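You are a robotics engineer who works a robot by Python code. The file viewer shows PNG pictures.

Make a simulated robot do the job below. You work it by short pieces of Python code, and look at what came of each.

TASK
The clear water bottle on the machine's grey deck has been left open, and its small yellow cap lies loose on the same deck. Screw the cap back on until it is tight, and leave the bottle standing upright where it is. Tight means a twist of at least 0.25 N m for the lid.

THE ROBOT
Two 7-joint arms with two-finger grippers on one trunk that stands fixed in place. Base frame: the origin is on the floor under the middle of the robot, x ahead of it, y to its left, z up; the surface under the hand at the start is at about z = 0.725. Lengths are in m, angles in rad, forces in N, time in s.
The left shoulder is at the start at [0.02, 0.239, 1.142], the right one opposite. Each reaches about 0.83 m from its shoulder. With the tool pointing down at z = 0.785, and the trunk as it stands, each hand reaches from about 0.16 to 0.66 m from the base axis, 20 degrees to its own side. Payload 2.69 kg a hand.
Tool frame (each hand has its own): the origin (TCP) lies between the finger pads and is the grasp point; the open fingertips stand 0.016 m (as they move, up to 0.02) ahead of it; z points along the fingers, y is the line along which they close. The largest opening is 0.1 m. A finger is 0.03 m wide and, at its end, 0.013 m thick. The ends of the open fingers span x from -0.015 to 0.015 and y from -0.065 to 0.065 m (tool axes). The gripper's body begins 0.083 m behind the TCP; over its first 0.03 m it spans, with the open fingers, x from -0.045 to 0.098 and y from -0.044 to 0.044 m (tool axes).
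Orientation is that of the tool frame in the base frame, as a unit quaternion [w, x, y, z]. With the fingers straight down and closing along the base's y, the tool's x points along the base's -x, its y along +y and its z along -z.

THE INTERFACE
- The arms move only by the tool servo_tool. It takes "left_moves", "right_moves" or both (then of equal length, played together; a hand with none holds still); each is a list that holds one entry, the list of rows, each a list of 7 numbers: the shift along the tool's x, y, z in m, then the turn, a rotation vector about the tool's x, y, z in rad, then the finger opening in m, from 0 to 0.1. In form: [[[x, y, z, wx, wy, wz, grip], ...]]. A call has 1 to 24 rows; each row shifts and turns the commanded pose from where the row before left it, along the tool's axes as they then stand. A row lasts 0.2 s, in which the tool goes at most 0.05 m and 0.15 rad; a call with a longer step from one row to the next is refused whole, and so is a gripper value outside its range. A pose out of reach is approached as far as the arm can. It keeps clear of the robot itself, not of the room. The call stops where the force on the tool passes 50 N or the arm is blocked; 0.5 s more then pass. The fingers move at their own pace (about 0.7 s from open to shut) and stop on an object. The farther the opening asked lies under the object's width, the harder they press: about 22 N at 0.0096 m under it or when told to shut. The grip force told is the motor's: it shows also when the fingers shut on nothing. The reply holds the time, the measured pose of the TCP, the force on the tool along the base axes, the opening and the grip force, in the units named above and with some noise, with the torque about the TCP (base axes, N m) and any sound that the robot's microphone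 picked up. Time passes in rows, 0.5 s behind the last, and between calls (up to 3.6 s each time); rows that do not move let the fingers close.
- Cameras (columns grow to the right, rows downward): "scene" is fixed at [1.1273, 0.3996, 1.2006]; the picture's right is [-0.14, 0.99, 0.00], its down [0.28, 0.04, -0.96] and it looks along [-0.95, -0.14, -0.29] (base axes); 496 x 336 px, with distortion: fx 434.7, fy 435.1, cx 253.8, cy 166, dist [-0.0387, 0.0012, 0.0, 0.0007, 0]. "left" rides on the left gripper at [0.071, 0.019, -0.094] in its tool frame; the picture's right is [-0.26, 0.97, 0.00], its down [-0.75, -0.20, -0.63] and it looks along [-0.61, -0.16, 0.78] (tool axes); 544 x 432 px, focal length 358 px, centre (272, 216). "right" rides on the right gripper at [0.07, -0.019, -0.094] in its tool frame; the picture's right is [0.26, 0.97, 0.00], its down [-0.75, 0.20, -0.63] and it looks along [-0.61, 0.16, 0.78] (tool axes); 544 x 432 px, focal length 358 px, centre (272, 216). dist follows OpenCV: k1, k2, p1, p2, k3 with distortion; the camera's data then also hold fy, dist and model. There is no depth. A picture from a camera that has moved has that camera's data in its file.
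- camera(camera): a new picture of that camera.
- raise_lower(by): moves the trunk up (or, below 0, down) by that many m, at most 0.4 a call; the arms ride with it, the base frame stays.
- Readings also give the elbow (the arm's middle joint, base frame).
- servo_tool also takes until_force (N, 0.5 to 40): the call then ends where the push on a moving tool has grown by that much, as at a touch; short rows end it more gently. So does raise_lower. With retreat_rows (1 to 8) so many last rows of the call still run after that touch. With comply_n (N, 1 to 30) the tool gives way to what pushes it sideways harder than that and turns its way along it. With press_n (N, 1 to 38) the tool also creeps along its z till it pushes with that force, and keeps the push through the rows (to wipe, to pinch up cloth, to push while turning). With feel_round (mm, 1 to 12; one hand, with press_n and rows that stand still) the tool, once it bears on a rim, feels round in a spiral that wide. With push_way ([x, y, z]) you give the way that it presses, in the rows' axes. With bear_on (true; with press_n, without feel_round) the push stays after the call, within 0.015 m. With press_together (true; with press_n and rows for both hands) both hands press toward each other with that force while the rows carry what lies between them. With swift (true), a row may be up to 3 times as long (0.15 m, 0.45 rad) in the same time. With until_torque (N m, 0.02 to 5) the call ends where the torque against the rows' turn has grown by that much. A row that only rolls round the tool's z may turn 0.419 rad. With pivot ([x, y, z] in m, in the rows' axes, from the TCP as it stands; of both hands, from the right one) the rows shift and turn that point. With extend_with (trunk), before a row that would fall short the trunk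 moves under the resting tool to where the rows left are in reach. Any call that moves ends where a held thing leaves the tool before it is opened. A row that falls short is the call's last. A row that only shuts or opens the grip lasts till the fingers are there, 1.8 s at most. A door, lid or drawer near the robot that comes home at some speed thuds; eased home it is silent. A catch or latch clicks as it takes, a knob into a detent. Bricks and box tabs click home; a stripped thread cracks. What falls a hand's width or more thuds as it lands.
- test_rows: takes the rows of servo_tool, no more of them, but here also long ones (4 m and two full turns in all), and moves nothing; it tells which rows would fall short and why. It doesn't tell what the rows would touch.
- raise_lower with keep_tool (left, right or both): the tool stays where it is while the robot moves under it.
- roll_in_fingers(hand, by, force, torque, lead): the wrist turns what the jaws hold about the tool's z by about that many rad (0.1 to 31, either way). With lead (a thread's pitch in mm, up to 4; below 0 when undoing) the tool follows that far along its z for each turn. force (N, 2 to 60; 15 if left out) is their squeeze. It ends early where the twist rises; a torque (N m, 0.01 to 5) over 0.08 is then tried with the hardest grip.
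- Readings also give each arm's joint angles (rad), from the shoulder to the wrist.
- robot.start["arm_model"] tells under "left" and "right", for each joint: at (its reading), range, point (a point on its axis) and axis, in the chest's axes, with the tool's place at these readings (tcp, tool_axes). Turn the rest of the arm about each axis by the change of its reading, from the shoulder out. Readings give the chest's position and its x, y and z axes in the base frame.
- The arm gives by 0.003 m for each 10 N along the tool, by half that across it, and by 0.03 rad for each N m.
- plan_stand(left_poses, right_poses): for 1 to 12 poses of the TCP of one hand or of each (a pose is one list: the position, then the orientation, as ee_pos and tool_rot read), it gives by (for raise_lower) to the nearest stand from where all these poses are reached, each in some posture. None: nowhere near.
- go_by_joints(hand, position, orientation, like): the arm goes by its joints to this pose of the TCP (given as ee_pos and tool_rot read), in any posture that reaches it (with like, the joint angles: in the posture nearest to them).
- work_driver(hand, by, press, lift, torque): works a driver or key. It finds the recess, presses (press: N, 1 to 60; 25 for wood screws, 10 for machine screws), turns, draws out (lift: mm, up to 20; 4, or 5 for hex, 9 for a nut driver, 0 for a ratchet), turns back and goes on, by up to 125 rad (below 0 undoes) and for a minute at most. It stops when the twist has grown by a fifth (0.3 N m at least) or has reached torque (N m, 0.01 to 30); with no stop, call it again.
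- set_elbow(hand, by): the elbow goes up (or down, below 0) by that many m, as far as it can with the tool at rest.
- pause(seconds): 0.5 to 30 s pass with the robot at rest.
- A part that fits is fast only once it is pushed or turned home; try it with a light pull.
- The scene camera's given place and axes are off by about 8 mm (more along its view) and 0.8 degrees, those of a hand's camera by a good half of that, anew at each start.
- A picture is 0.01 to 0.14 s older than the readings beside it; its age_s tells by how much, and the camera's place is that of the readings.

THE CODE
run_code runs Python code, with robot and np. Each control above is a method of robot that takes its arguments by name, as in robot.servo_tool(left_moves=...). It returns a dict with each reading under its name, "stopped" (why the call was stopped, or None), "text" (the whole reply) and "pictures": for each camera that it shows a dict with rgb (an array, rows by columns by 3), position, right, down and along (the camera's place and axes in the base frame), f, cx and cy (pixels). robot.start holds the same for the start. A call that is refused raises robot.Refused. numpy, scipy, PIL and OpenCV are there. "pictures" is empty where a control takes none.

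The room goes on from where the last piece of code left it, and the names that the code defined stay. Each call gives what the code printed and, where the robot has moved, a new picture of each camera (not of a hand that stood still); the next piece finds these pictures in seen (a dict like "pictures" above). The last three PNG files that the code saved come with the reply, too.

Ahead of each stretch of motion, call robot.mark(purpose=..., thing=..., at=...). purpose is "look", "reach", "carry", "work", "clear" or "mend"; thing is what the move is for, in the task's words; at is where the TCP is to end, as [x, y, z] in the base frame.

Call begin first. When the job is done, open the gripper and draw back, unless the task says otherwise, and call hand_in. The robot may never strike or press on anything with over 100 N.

Request:
begin()

```text
The code runs in /workdir/runs/start0.
time: 0.0
left_ee_pos: [0.3146, 0.434, 1.1173]
left_tool_rot: [-0.008, 0.0, 1.0, -0.002]
left_ft_force: [0.3, 0.7, 0.3]
left_moment: [0.0, -0.02, -0.02]
left_gripper_width: 0.0998
left_grip_force: 0.1
left_joint angles: [3.0, 0.021, -0.66, 2.0, 0.086, -1.021, -0.702]
left_elbow: [0.0869, 0.2641, 1.4538]
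right_ee_pos: [0.4263, 0.0615, 1.156]
right_tool_rot: [0.001, 0.0, 1.0, -0.001]
right_ft_force: [-0.9, 0.0, 0.4]
right_moment: [0.01, -0.02, -0.02]
right_gripper_width: 0.0999
right_grip_force: 0.2
right_joint angles: [2.136, 0.005, 1.527, 1.253, 2.105, 1.703, -1.871]
right_elbow: [0.2943, -0.2096, 1.3123]
trunk travel left (down, up): [-0.369, 0.321]
chest position: [0.0196, 0.0007, 1.1418]
chest axes: [[0.9999, -0.0003, -0.0172], [0.0003, 1.0, -0.0001], [0.0172, 0.0001, 0.9999]]
at 0 s; pictures: scene, right, left
```

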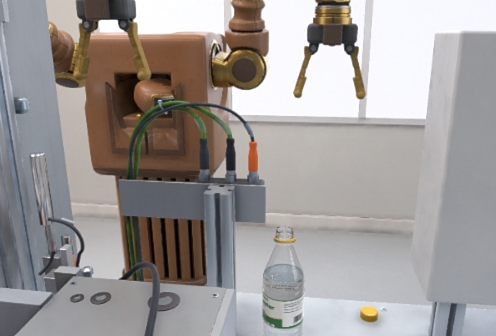

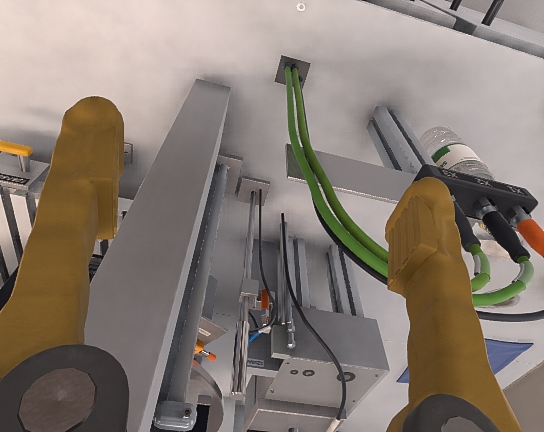

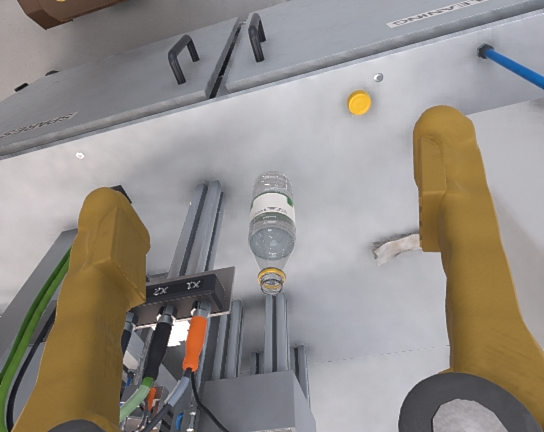

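```python
from PIL import Image
import cv2
P=robot.start['pictures']
for k,v in P.items():
    print(k,{a:(np.round(b,4).tolist() if a!='rgb' and not isinstance(b,str) else None) for a,b in v.items()})
    im=Image.fromarray(v['rgb']); im.resize((im.width*3,im.height*3),Image.LANCZOS).save(f'{k}_big.png')
print(robot.start.keys())
print(robot.start['arm_model'])
```

```text
scene {'position': [1.1273, 0.3996, 1.2006], 'right': [-0.1442, 0.9895, 0.0], 'down': [0.2824, 0.0412, -0.9584], 'along': [-0.9484, -0.1382, -0.2854], 'f': 434.7, 'cx': 253.8, 'cy': 166.0, 'fy': 435.1, 'dist': [-0.0387, 0.0012, 0.0, 0.0007, 0.0], 'model': None, 'age_s': 0.128, 'rgb': None}
right {'position': [0.3553, 0.042, 1.2522], 'right': [-0.2567, 0.9665, -0.0022], 'down': [0.7506, 0.2007, 0.6294], 'along': [0.6088, 0.16, -0.777], 'f': 357.6, 'cx': 272.0, 'cy': 216.0, 'age_s': 0.114, 'rgb': None}
left {'position': [0.2474, 0.4532, 1.2146], 'right': [0.2585, 0.966, -0.0073], 'down': [0.7602, -0.1988, 0.6186], 'along': [0.596, -0.1654, -0.7857], 'f': 357.6, 'cx': 272.0, 'cy': 216.0, 'age_s': 0.128, 'rgb': None}
dict_keys(['stopped', 'text', 'time', 'left_ee_pos', 'left_tool_rot', 'left_ft_force', 'left_moment', 'left_gripper_width', 'left_grip_force', 'left_joint angles', 'left_elbow', 'right_ee_pos', 'right_tool_rot', 'right_ft_force', 'right_moment', 'right_gripper_width', 'right_grip_force', 'right_joint angles', 'right_elbow', 'trunk travel left (down, up)', 'chest position', 'chest axes', 'pictures', 'arm_model'])
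{'left': {'at': [3.00057, 0.02077, -0.65886, 1.99962, 0.08517, -1.02067, -0.7011], 'range': [[-1.15192, 2.96706], [-0.40143, 2.56563], [-2.56563, 2.56563], [0.03491, 2.51327], [-2.86234, 2.86234], [-2.00713, 2.00713], [-3.00197, 3.00197]], 'point': [[0.0003, 0.1697, 0.0004], [0.0003, 0.2387, 0.0004], [0.0122, 0.2407, 0.0964], [0.0633, 0.2635, 0.3171], [0.1392, 0.3238, 0.2935], [0.2729, 0.4347, 0.1898], [0.2739, 0.4346, 0.1348]], 'axis': [[0.0, -1.0, -0.0001], [-0.9923, 0.0, 0.1235], [-0.1235, -0.0207, -0.9921], [-0.6096, 0.7905, 0.0593], [-0.6608, -0.5481, 0.5128], [0.6446, -0.7644, 0.0137], [-0.0177, 0.003, 0.9998]], 'slides': [False, False, False, False, False, False, False], 'tcp': [0.2765, 0.4341, -0.0152], 'tool_axes': [[-0.9998, 0.0003, -0.0177], [0.0004, 1.0, -0.003], [0.0177, -0.003, -0.9998]]}, 'right': {'at': [2.13611, 0.00471, 1.52681, 1.25262, 2.10522, 1.70257, -1.87047], 'range': [[-1.15192, 2.96706], [-0.40143, 2.56563], [-2.56563, 2.56563], [0.03491, 2.51327], [-2.86234, 2.86234], [-2.00713, 2.00713], [-3.00197, 3.00197]], 'point': [[0.0003, -0.1699, 0.0004], [0.0003, -0.2389, 0.0004], [0.0811, -0.2393, 0.0536], [0.2704, -0.2108, 0.1768], [0.321, -0.13, 0.2059], [0.3792, 0.0617, 0.2342], [0.3811, 0.0616, 0.1792]], 'axis': [[0.0, -1.0, -0.0001], [0.5502, 0.0001, -0.8351], [0.835, -0.0047, 0.5502], [-0.5495, 0.0438, 0.8344], [0.2878, 0.9474, 0.1398], [-0.9549, 0.2951, -0.0338], [0.0348, -0.0018, -0.9994]], 'slides': [False, False, False, False, False, False, False], 'tcp': [0.3863, 0.0614, 0.0293], 'tool_axes': [[-0.9994, -0.0001, -0.0348], [0.0, 1.0, -0.0018], [0.0348, -0.0018, -0.9994]]}}
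at 0 s; pictures: scene_big.png, right_big.png, left_big.png
```

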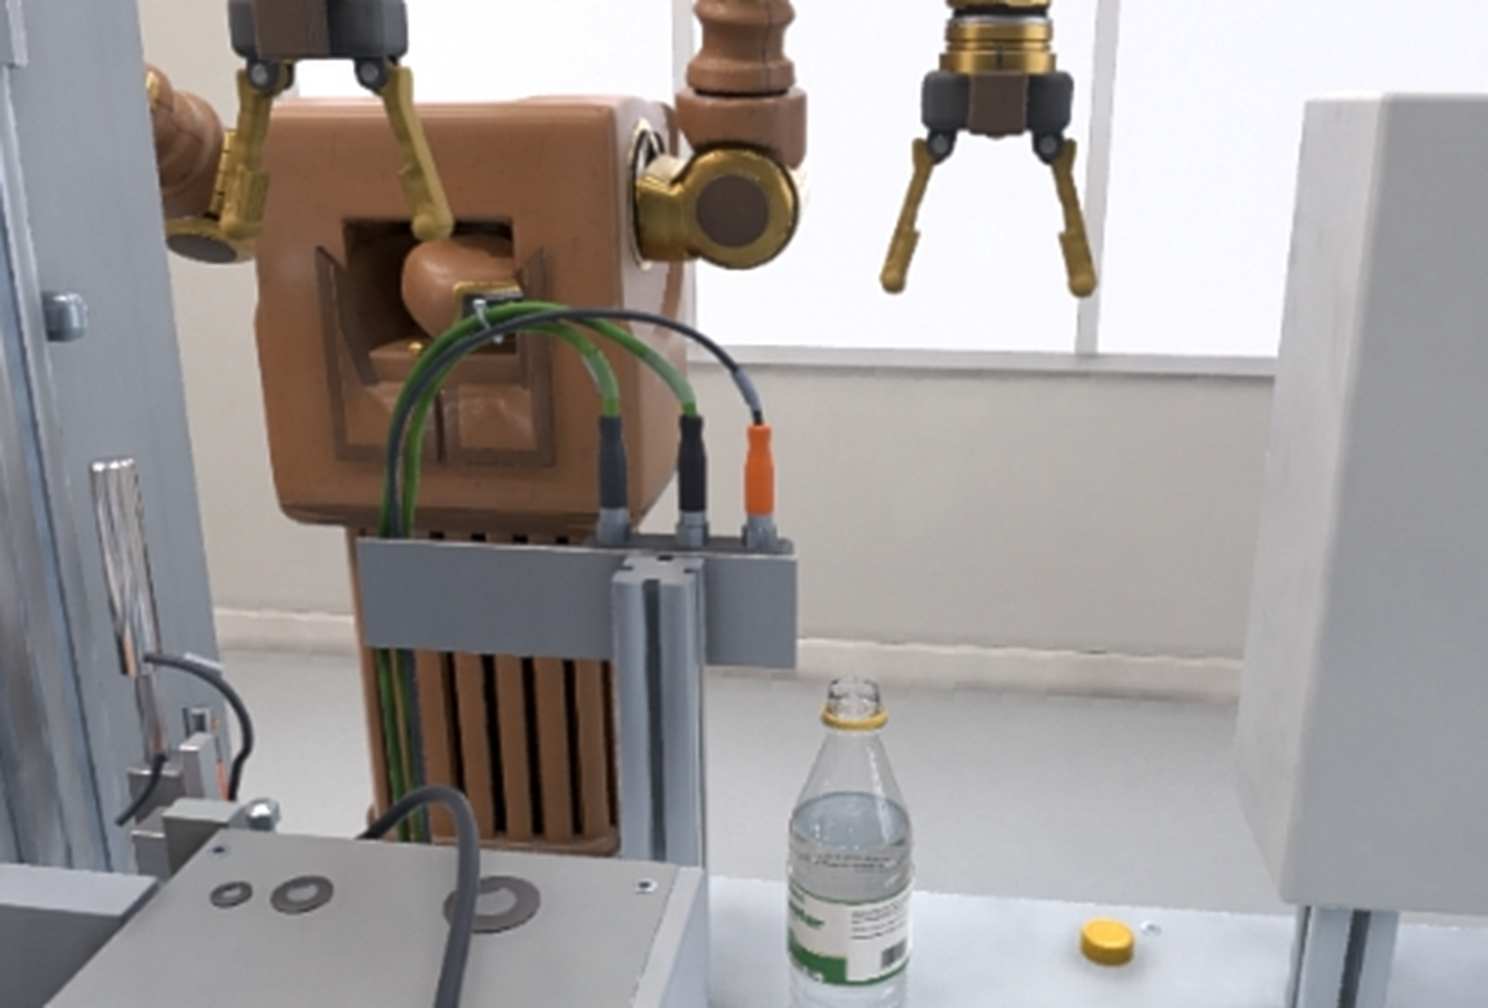

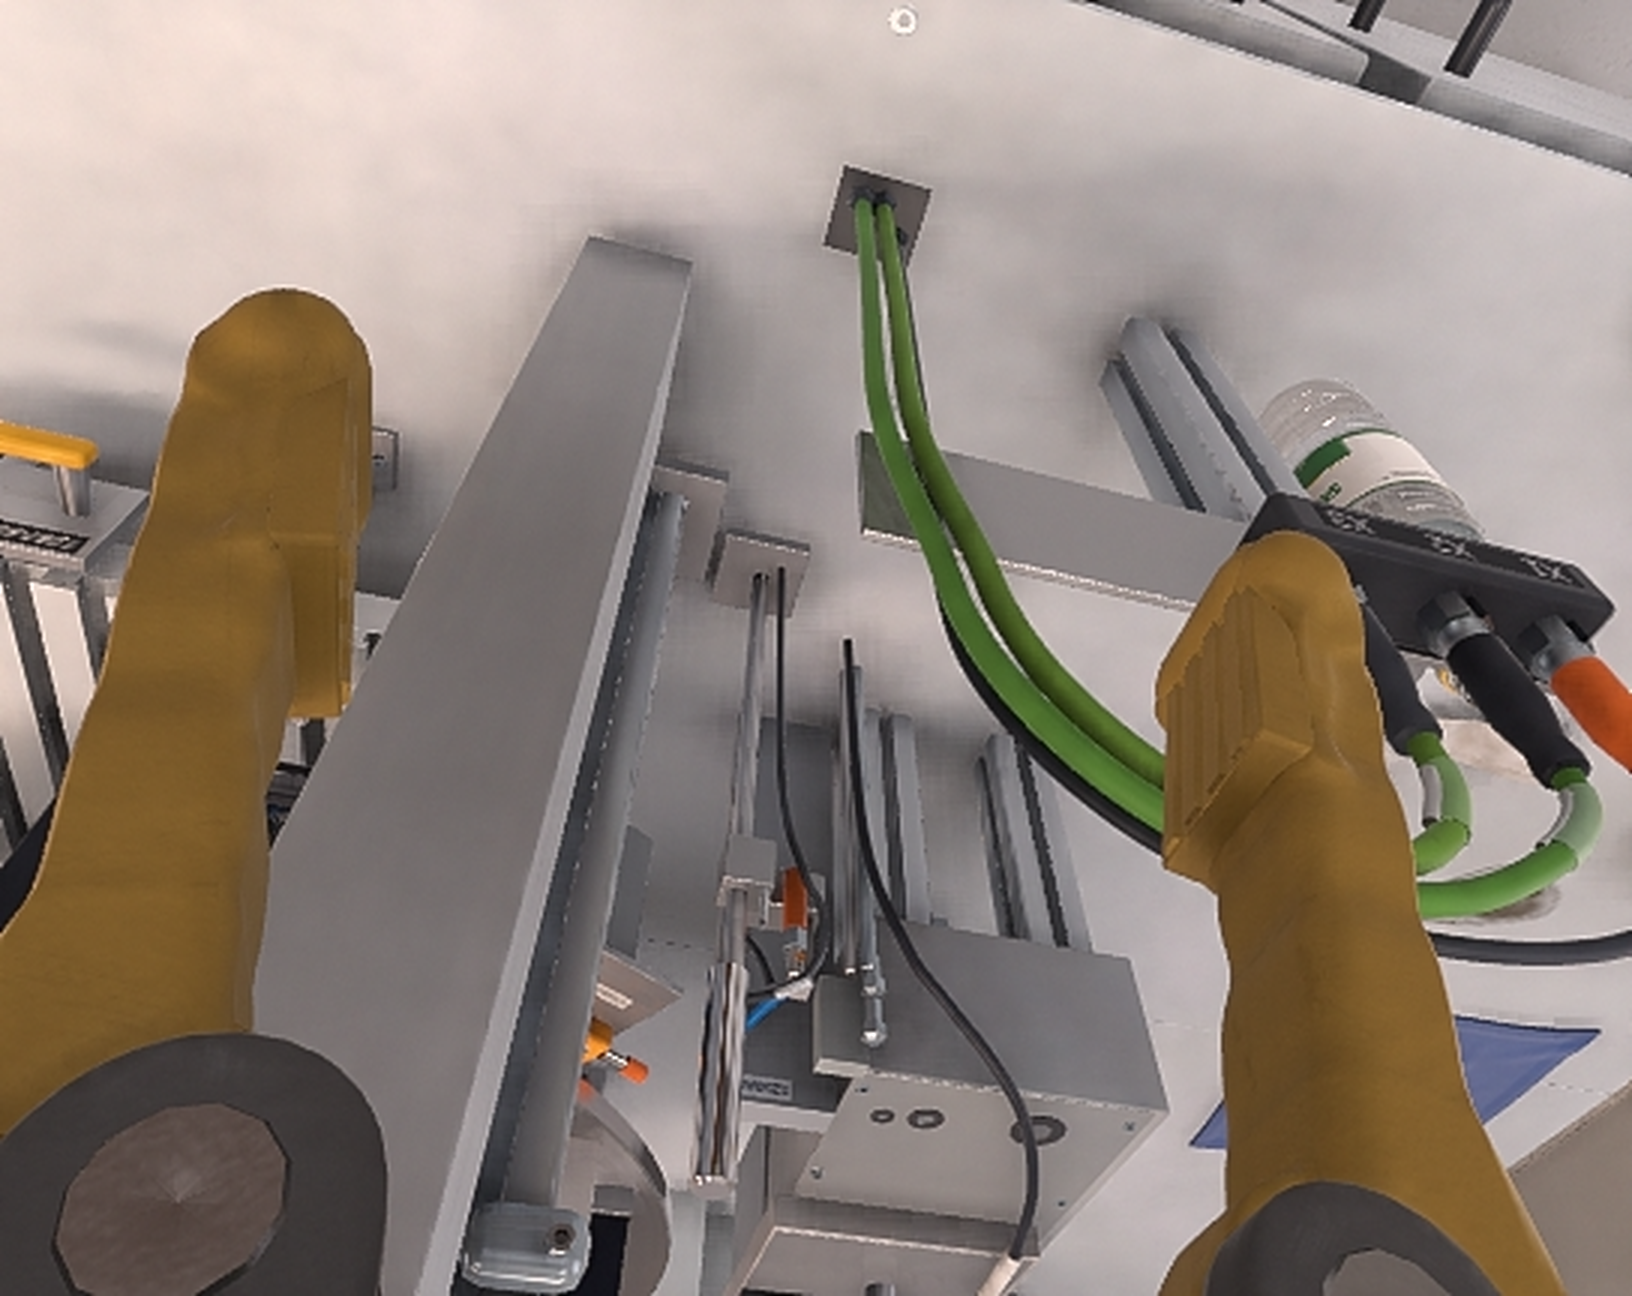

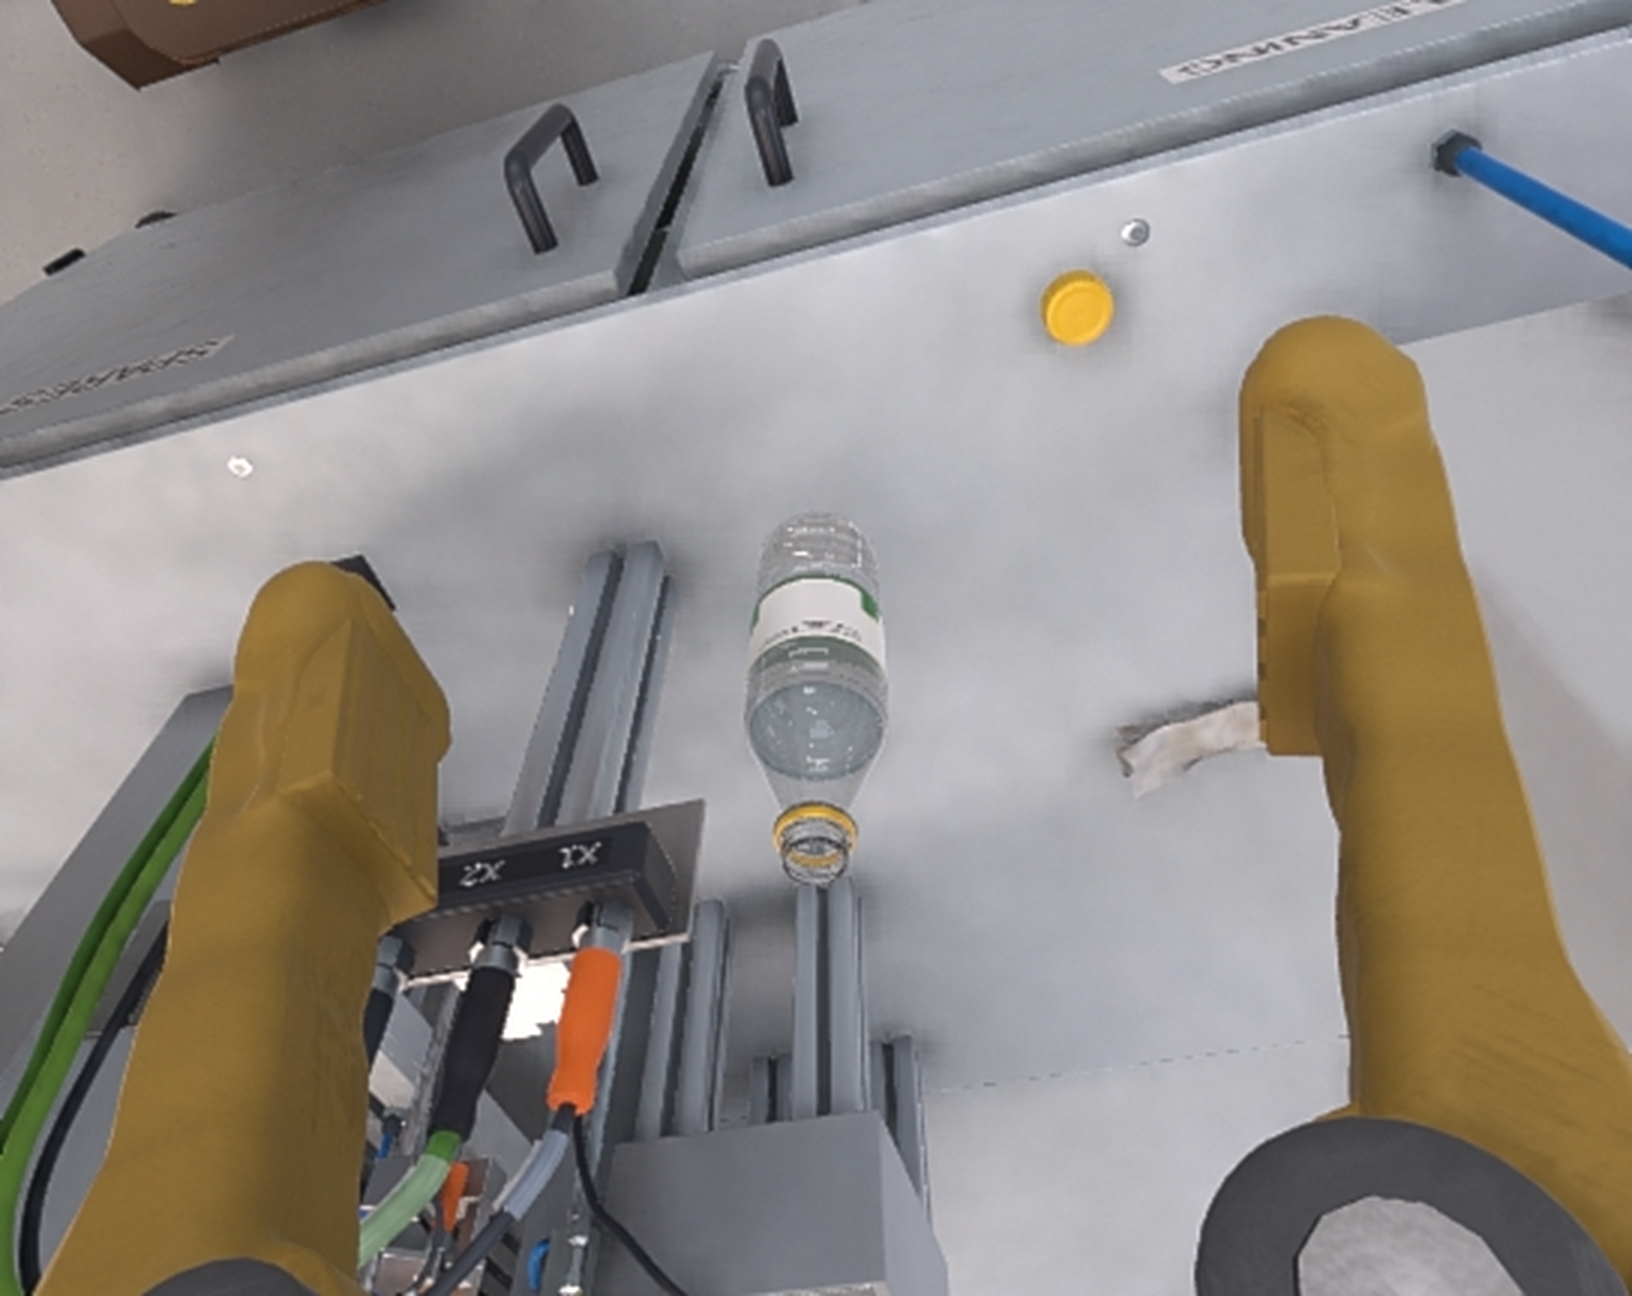

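```python
from scipy.spatial.transform import Rotation as Rot
def ray(c,u,v):
    x=(u-c['cx'])/c['f']; y=(v-c['cy'])/c.get('fy',c['f'])
    if 'dist' in c and c['dist'] is not None:
        K=np.array([[c['f'],0,c['cx']],[0,c.get('fy',c['f']),c['cy']],[0,0,1.]])
        p=cv2.undistortPoints(np.array([[[u,v]]],float),K,np.array(c['dist'],float))[0,0]; x,y=p
    d=np.array(c['along'])+x*np.array(c['right'])+y*np.array(c['down'])
    return np.array(c['position'],float),d/np.linalg.norm(d)
def onz(c,u,v,z):
    o,d=ray(c,u,v); return o+d*(z-o[2])/d[2]
def tri(*rs):
    A=np.zeros((3,3));b=np.zeros(3)
    for o,d in rs:
        M=np.eye(3)-np.outer(d,d);A+=M;b+=M@o
    p=np.linalg.solve(A,b)
    return np.round(p,4),[round(float(np.linalg.norm(np.cross(p-o,d))),4) for o,d in rs]
def proj(c,p):
    q=np.array(p)-np.array(c['position'])
    x=q@np.array(c['right']);y=q@np.array(c['down']);z=q@np.array(c['along'])
    x/=z;y/=z
    if c.get('dist') is not None:
        k1,k2,p1,p2,k3=c['dist'];r2=x*x+y*y;s=1+k1*r2+k2*r2*r2
        x,y=x*s+2*p1*x*y+p2*(r2+2*x*x),y*s+p1*(r2+2*y*y)+2*p2*x*y
    return np.array([c['cx']+c['f']*x,c['cy']+c.get('fy',c['f'])*y])
def crop(c,u0,v0,u1,v1,s,name):
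    im=Image.fromarray(c['rgb'][v0:v1,u0:u1]).resize(((u1-u0)*s,(v1-v0)*s),Image.BICUBIC); im.save(name)
S,L,R_=P['scene'],P['left'],P['right']
b=lambda u,v:((u+.5)/3-.5,(v+.5)/3-.5)
print('cap top',tri(ray(S,*b(1107,932)),ray(L,*b(1079,313))))
print('mouth',tri(ray(S,*b(853,685)),ray(L,*b(815,857))))
print('ring',tri(ray(S,*b(854,717)),ray(L,*b(815,835))))
print('screw',tri(ray(S,*b(1151,929)),ray(L,*b(1134,232))))
print('orange top',tri(ray(S,*b(759,425)),ray(L,*b(570,1105))))
print('orange bottom',tri(ray(S,*b(760,515)),ray(L,*b(596,955)),ray(R_,*b(1575,675))))
print('plate corner top',tri(ray(S,*b(797,556)),ray(L,*b(690,938))))
print('plate corner bottom',tri(ray(S,*b(796,667)),ray(L,*b(704,800))))
print('plate other top',tri(ray(S,*b(358,541)),ray(R_,*b(862,533))))
print('plate other bottom',tri(ray(S,*b(367,646)),ray(R_,*b(860,432))))
print('screw2',tri(ray(L,*b(239,466)),ray(R_,*b(902,20))))
for n,(u,v) in dict(edge1=(0,478),edge2=(800,262),edge3=(1600,45),post1=(590,552),post2=(660,542),post3=(677,580),bottlebase=(820,513),blue=(1452,155),rag=(1125,760),post2a=(800,880),post2b=(700,900)).items():
    print(n,onz(L,*b(u,v),0.725).round(3))
for n,(u,v) in dict(edge1=(1090,0),edge2=(1632,178),col1=(590,238),col2=(692,262),cab=(875,205),post=(1130,318),post2=(1100,380)).items():
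    print(n,onz(R_,*b(u,v),0.725).round(3))
crop(S,255,215,395,336,10,'a.png');crop(L,235,160,310,305,10,'b.png');crop(L,335,70,395,125,14,'c.png')
```

```text
cap top (array([0.4496, 0.511 , 0.7416]), [0.0062, 0.0062])
mouth (array([0.5574, 0.3637, 0.9376]), [0.0037, 0.0037])
ring (array([0.5607, 0.3637, 0.9228]), [0.0026, 0.0026])
screw (array([0.4245, 0.5403, 0.7293]), [0.0059, 0.0059])
orange top (array([0.5125, 0.3079, 1.0536]), [0.0005, 0.0005])
orange bottom (array([0.5015, 0.3106, 1.0073]), [0.0047, 0.0032, 0.0045])
plate corner top (array([0.527 , 0.3307, 0.9908]), [0.0016, 0.0016])
plate corner bottom (array([0.5234, 0.3307, 0.9302]), [0.0021, 0.0021])
plate other top (array([0.5188, 0.0977, 0.9854]), [0.0008, 0.0008])
plate other bottom (array([0.5174, 0.0975, 0.9256]), [0.0018, 0.0018])
screw2 (array([0.4245, 0.0967, 0.7297]), [0.0016, 0.0016])
edge1 [ 0.402 -0.031  0.725]
edge2 [0.402 0.4   0.725]
edge3 [0.401 0.733 0.725]
post1 [0.523 0.248 0.725]
post2 [0.526 0.287 0.725]
post3 [0.552 0.288 0.725]
bottlebase [0.531 0.375 0.725]
blue [0.429 0.68  0.725]
rag [0.754 0.515 0.725]
post2a [0.814 0.285 0.725]
post2b [0.818 0.211 0.725]
edge1 [0.396 0.172 0.725]
edge2 [0.397 0.445 0.725]
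col1 [ 0.55  -0.021  0.725]
col2 [0.549 0.029 0.725]
cab [0.5   0.108 0.725]
post [0.519 0.248 0.725]
post2 [0.554 0.248 0.725]
at 0 s; pictures: a.png, b.png, c.png
```

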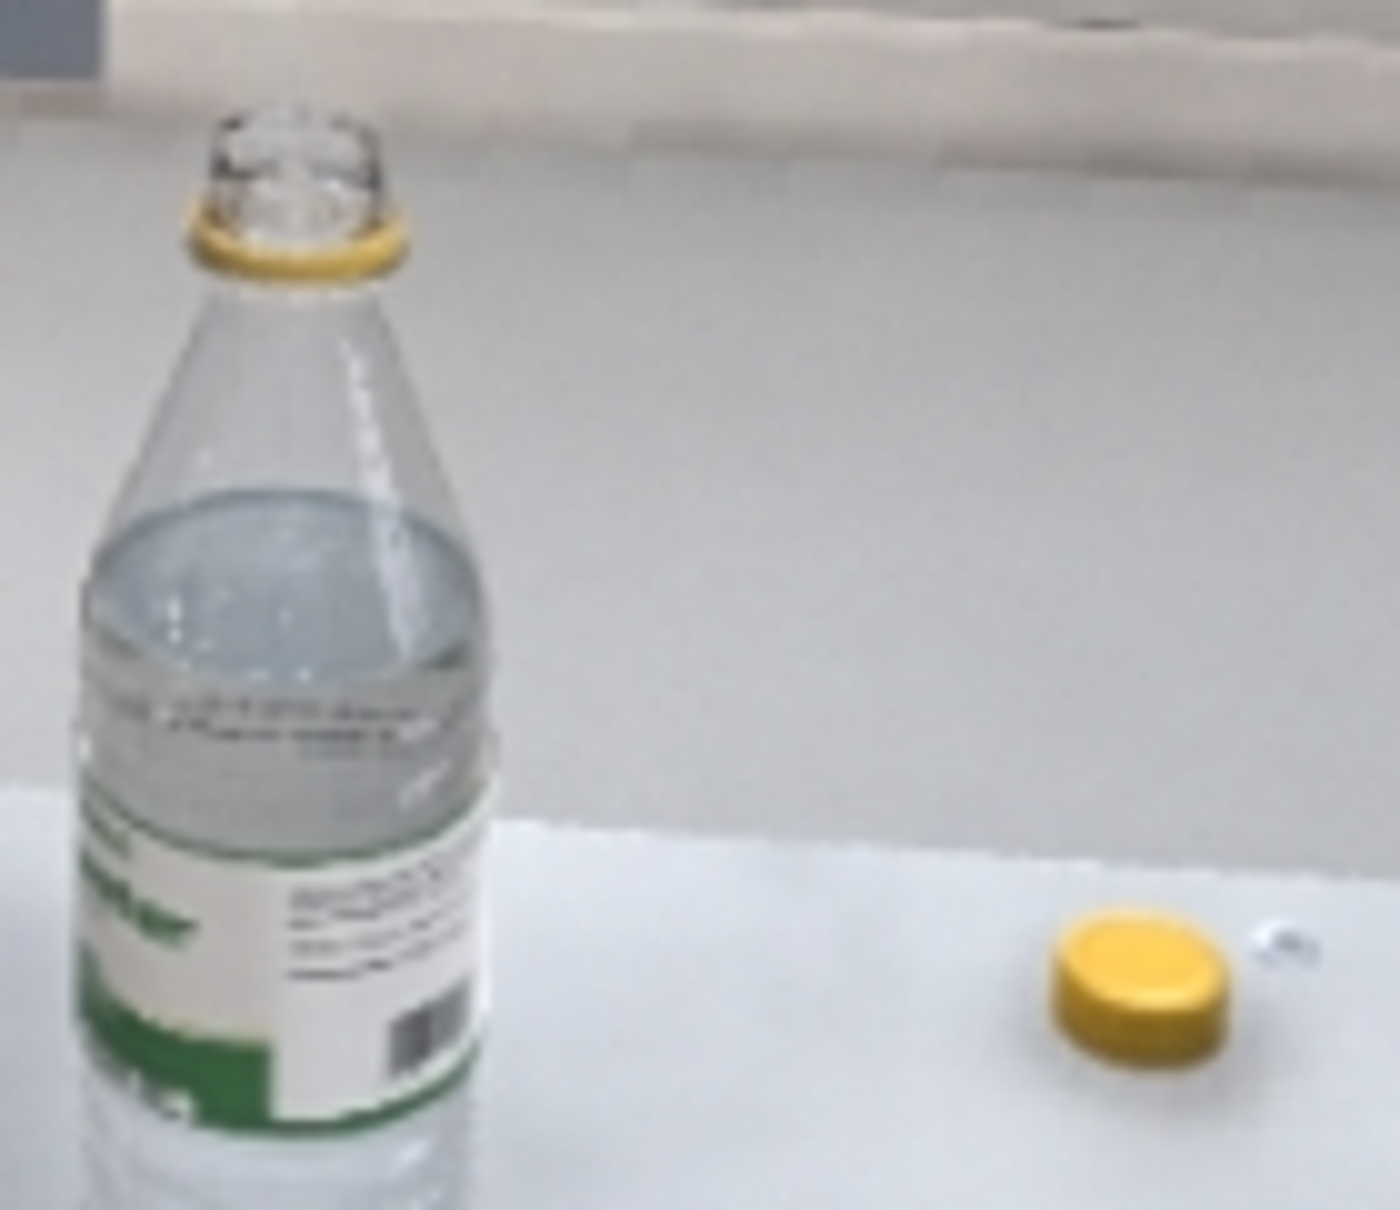

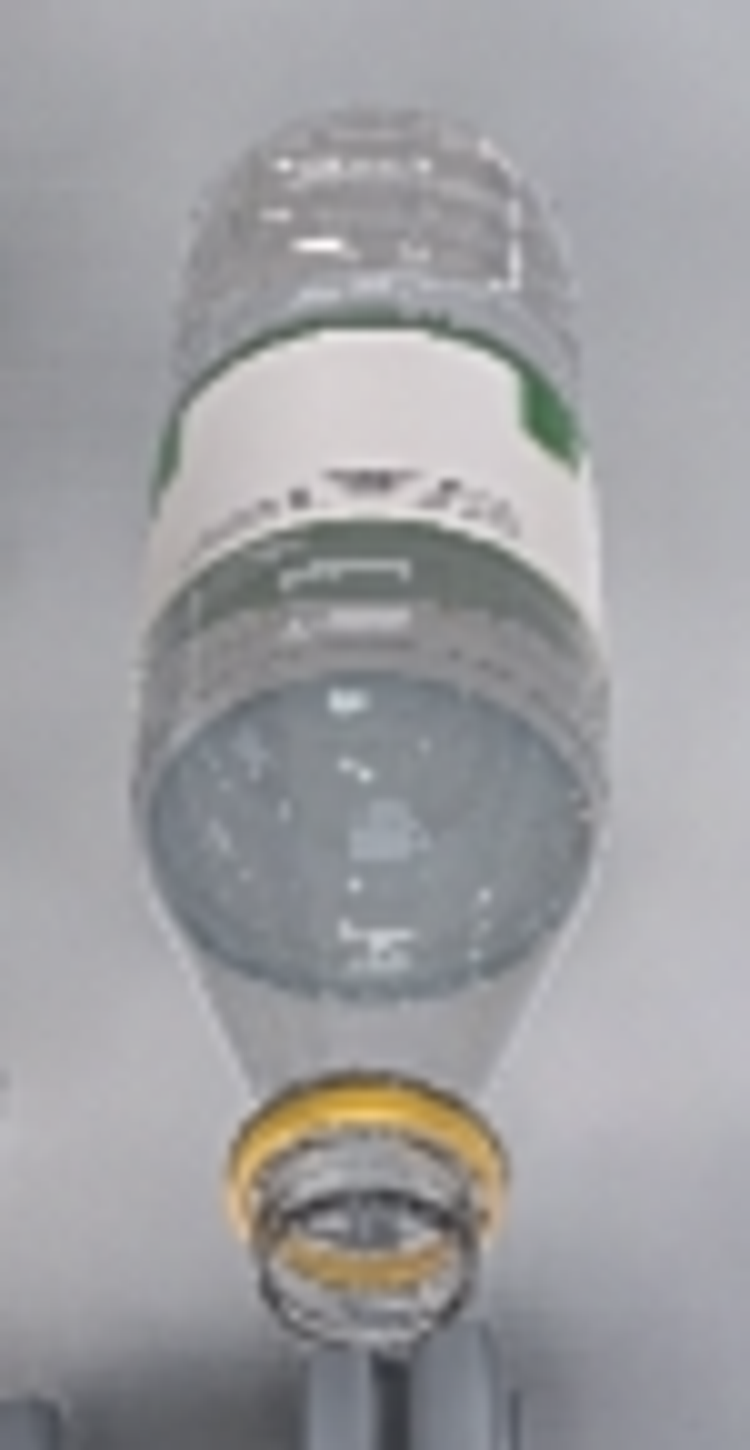

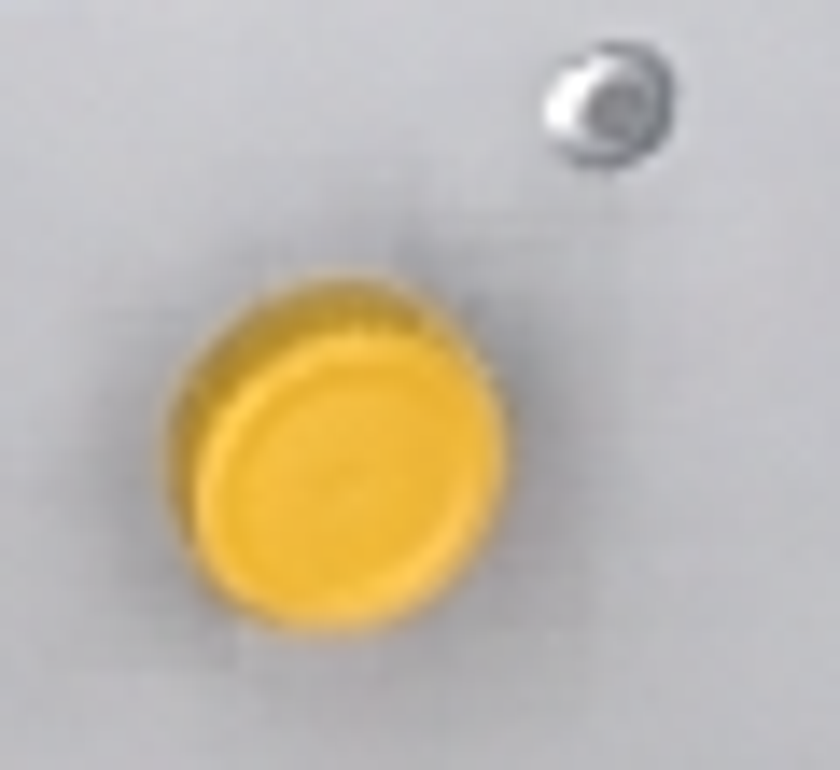

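```python
def plane(c,p1,p2):
    o,d1=ray(c,*p1);_,d2=ray(c,*p2);n=np.cross(d1,d2);return o,n/np.linalg.norm(n)
def rp(r,pl):
    o,d=r;p,n=pl;return o+d*((p-o)@n)/(d@n)
pl=plane(L,b(1400,345),b(1632,285))
c1=rp(ray(S,*b(1235,745)),pl);print('box bottom front corner',c1)
pl2=plane(L,b(1480,590),b(1632,790))
print(rp(ray(S,*b(1235,745)),pl2),rp(ray(S,*b(1305,100)),pl2))
print('top',rp(ray(S,*b(1305,100)),(c1,np.array([1.,0,0]))), 'back',rp(ray(S,*b(1283,900)),(c1,np.array([0,0,1.]))))
def quat(Rm):
    q=Rot.from_matrix(Rm).as_quat();return [q[3],q[0],q[1],q[2]]
def Rq(q): return Rot.from_quat([q[1],q[2],q[3],q[0]]).as_matrix()
def Rdown(az):
    a=np.radians(az);x=np.array([np.cos(a),np.sin(a),0]);z=np.array([0,0,-1.]);return np.c_[x,np.cross(z,x),z]
def Rside(yaw,pitch=0):
    a=np.radians(yaw);p=np.radians(pitch);z=np.array([np.cos(a)*np.cos(p),np.sin(a)*np.cos(p),-np.sin(p)]);y=np.array([np.sin(a),-np.cos(a),0]);return np.c_[np.cross(y,z),y,z]
for yaw in (20,30,45,60):
    print(yaw,robot.plan_stand(right_poses=[[0.557,0.363,0.80]+quat(Rside(yaw))])['text'])
for az in (180,135,90,45,0,-45):
    print(az,robot.plan_stand(left_poses=[[0.56,0.365,0.945]+quat(Rdown(az)),[0.45,0.511,0.747]+quat(Rdown(az))])['text'])
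crop(L,400,40,544,400,4,'a.png');crop(S,280,0,380,110,10,'b.png')
```

```text
box bottom front corner [0.4392911  0.56680273 0.86138556]
[0.42721155 0.56973835 0.85542988] [0.4402315  0.5655057  1.20716371]
top [0.4392911  0.56573278 1.2071727 ] back [0.59228244 0.55862954 0.86138556]
20 by: None
30 by: None
45 by: None
60 by: None
180 by: -0.1
135 by: -0.1
90 by: -0.1
45 by: -0.1
0 by: -0.1
-45 by: -0.1
at 0 s; pictures: scene, a.png, b.png
```

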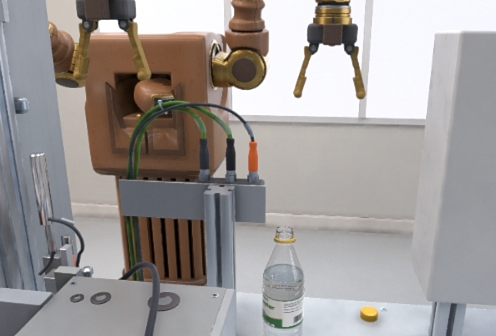

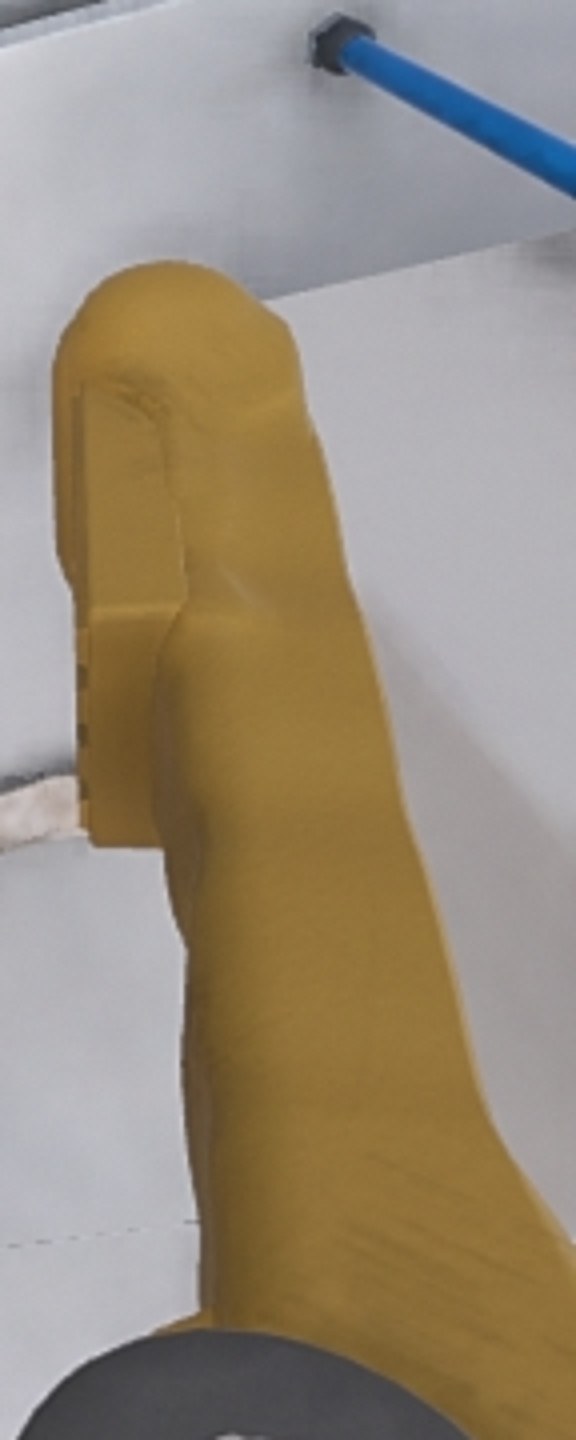

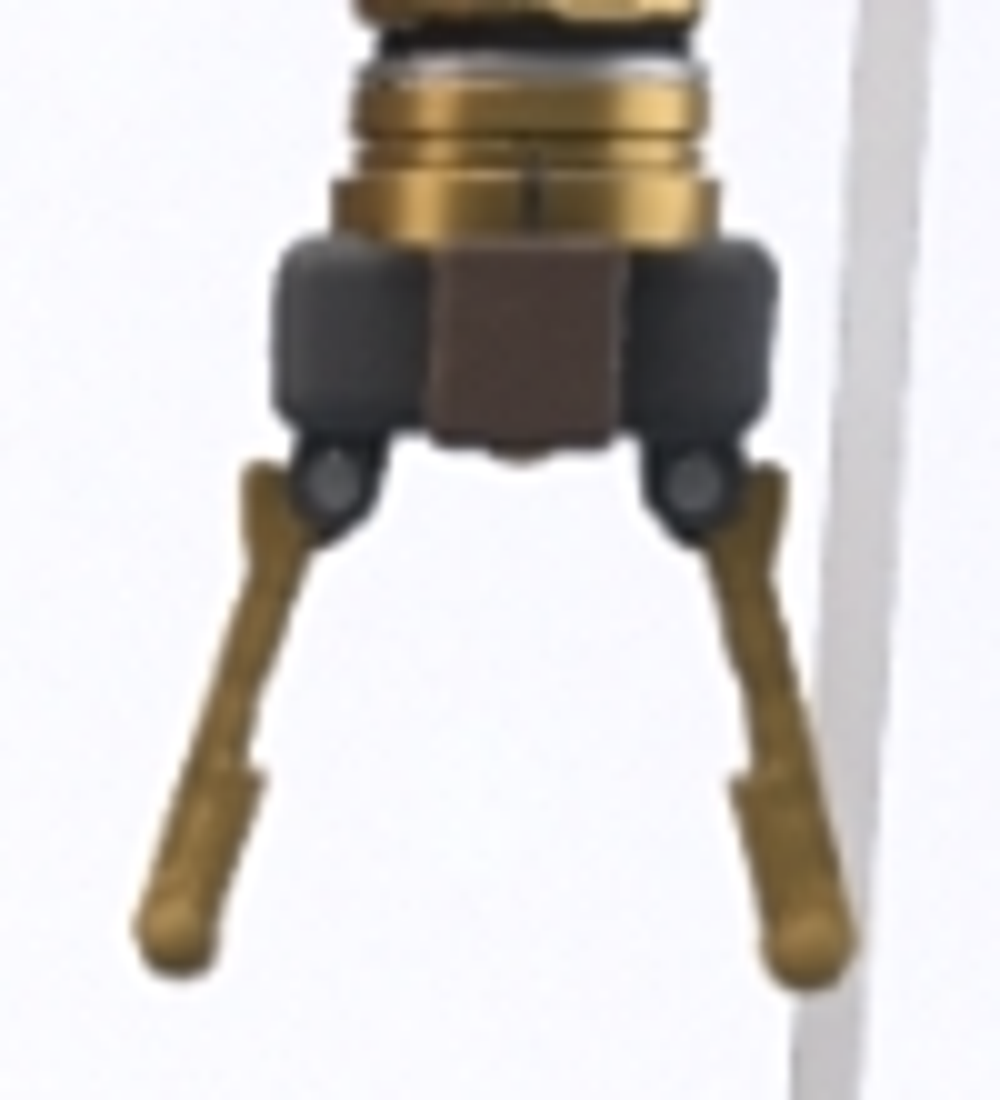

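```python
from scipy.spatial.transform import Slerp
from scipy.interpolate import CubicSpline, PchipInterpolator
st=robot.start
def pose(r,h='left'): return np.array(r[h+'_ee_pos'],float),Rq(r[h+'_tool_rot'])
def rows_from(p0,R0,ps,Rs,gs):
    out=[];p,R=p0,R0
    for q,Q,g in zip(ps,Rs,gs):
        out.append([float(x) for x in list(R.T@(np.array(q)-p))+list(Rot.from_matrix(R.T@Q).as_rotvec())+[g]]);p,R=np.array(q),Q
    return out
def path(p0,R0,way,R1,g0,g1,n,rot_span=(0,1)):
    pts=np.array([p0]+list(way),float)
    d=np.r_[0,np.cumsum(np.linalg.norm(np.diff(pts,axis=0),axis=1))];d/=d[-1]
    f=PchipInterpolator(d,pts)
    t=np.arange(1,n+1)/n;s=0.35*t+0.65*(3*t*t-2*t**3)
    rv=Rot.from_matrix(R0.T@R1).as_rotvec()
    sr=np.clip((s-rot_span[0])/(rot_span[1]-rot_span[0]),0,1)
    return rows_from(p0,R0,f(s),[R0@Rot.from_rotvec(rv*k).as_matrix() for k in sr],g0+(g1-g0)*s)
AM=st['arm_model']['left']
def fk(q,r):
    pts=np.array(AM['point'],float);ax=np.array(AM['axis'],float);tcp=np.array(AM['tcp'],float);T=np.array(AM['tool_axes'],float).T
    for i in range(7):
        M=Rot.from_rotvec(ax[i]/np.linalg.norm(ax[i])*(q[i]-AM['at'][i])).as_matrix();o=pts[i].copy()
        pts[i+1:]=(pts[i+1:]-o)@M.T+o;ax[i+1:]=ax[i+1:]@M.T;tcp=M@(tcp-o)+o;T=M@T
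    C=np.array(r['chest axes']).T;c=np.array(r['chest position'])
    return pts@C.T+c,ax@C.T,C@tcp+c,C@T
print(fk(st['left_joint angles'],st))
p0,R0=pose(st)
ps=[[0.41,0.485,0.86],[0.45,0.511,0.747],[0.44,0.48,0.85],[0.5,0.43,0.98],[0.56,0.365,0.98],[0.56,0.365,0.945]]+[[0.56,0.365,0.945]]*4
Rs=[Rdown(a) for a in (180,180,180,180,150,150,100,50,0,-50)]
print(robot.test_rows(left_moves=[rows_from(p0,R0,ps,Rs,[0.05]*10)])['text'])
print('cable',tri(ray(S,*b(610,415)),ray(R_,*b(1420,740))),tri(ray(S,*b(690,415)),ray(R_,*b(1570,778))))
```

```text
(array([[0.01995776, 0.17039995, 1.14217783],
       [0.01997846, 0.23939995, 1.14217093],
       [0.0335836 , 0.24142821, 1.23794825],
       [0.08858537, 0.26431345, 1.45771082],
       [0.16399602, 0.32467047, 1.4327162 ],
       [0.29570571, 0.43564489, 1.32656488],
       [0.29572177, 0.43548128, 1.27155331]]), array([[-3.01720000e-04, -1.00000001e+00,  1.00000000e-08],
       [-9.89996293e-01,  3.10018833e-04,  1.41119531e-01],
       [-1.41121579e-01, -2.09919337e-02, -9.89789482e-01],
       [-6.09157898e-01,  7.89986933e-01,  7.00086976e-02],
       [-6.50958274e-01, -5.48467545e-01,  5.24915386e-01],
       [ 6.45783005e-01, -7.63542769e-01,  3.04566741e-03],
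       [ 1.84719494e-04,  4.15688722e-03,  1.00000045e+00]]), array([0.29563855, 0.43480769, 1.12152429]), array([[-1.00000465e+00, -7.58964871e-05, -1.84719494e-04],
       [-1.23684994e-04,  9.99995959e-01, -4.15688722e-03],
       [ 1.86156633e-04, -4.15858298e-03, -1.00000045e+00]]))
left hand would fall short: row 10 (row 10: joint 7 at its end (1 is at the shoulder); short by 0.001 m and 0.628 rad; another posture of the arm reaches the last pose; with extend_with the robot looks for a place from which the rows are in reach)
cable (array([0.4989, 0.2331, 1.0549]), [0.0038, 0.0038]) (array([0.4985, 0.2746, 1.0571]), [0.0045, 0.0045])
at 0 s; pictures: scene
```

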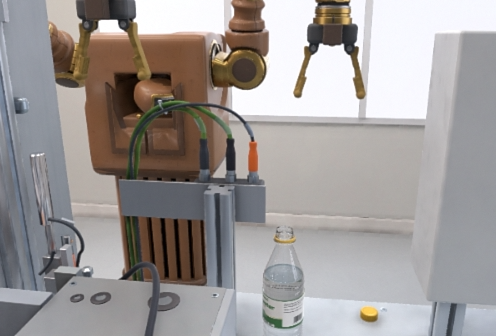

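```python
robot.mark(purpose='reach',thing='small yellow cap',at=[0.45,0.511,0.747])
cmdP,cmdR=np.array([0.425,0.493,0.83]),Rdown(180)
rows=path(p0,R0,[[0.385,0.472,0.97],cmdP],cmdR,0.1,0.052,10)
r=robot.servo_tool(left_moves=[rows]);print(r['text'])
```

```text
time: 3.4
left_ee_pos: [0.4252, 0.4911, 0.8291]
left_tool_rot: [-0.002, 0.0, 1.0, -0.001]
left_ft_force: [0.4, -1.9, 0.8]
left_moment: [-0.03, 0.01, 0.01]
left_gripper_width: 0.0518
left_grip_force: 0.0
left_joint angles: [2.176, 0.417, -0.391, 1.604, 0.225, -0.518, -0.756]
left_elbow: [0.2771, 0.3818, 1.2864]
right_ee_pos: [0.426, 0.0597, 1.1567]
right_tool_rot: [0.001, 0.0, 1.0, -0.002]
right_ft_force: [0.9, 0.3, -0.2]
right_moment: [-0.02, -0.02, -0.01]
right_gripper_width: 0.0999
right_grip_force: 0.1
right_joint angles: [2.136, 0.009, 1.527, 1.258, 2.107, 1.703, -1.868]
right_elbow: [0.2957, -0.2152, 1.313]
left joints allow a turn about the tool's z of: [3.142, -4.363]
trunk travel left (down, up): [-0.369, 0.321]
chest position: [0.0197, 0.0007, 1.1415]
chest axes: [[0.9998, -0.0003, -0.0174], [0.0003, 1.0, -0.0001], [0.0174, 0.0001, 0.9998]]
at 3 s; pictures: scene, left
```

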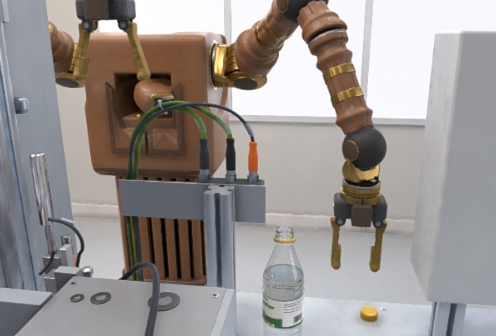

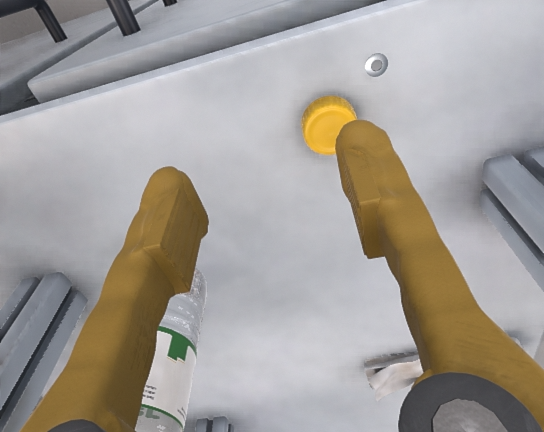

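```python
S1,L1=seen['scene'],seen['left'];r1=r
print({a:np.round(b_,4).tolist() for a,b_ in L1.items() if a!='rgb'})
crop(L1,290,45,400,170,10,'a.png');crop(S1,310,110,450,336,6,'b.png');crop(L1,0,0,544,432,3,'c.png')
```

```text
{'position': [0.3561, 0.5098, 0.9265], 'right': [0.2609, 0.9654, -0.0046], 'down': [0.7516, -0.2001, 0.6285], 'along': [0.6058, -0.1675, -0.7778], 'f': 357.6, 'cx': 272.0, 'cy': 216.0, 'age_s': 0.111}
at 3 s; pictures: a.png, b.png, c.png
```

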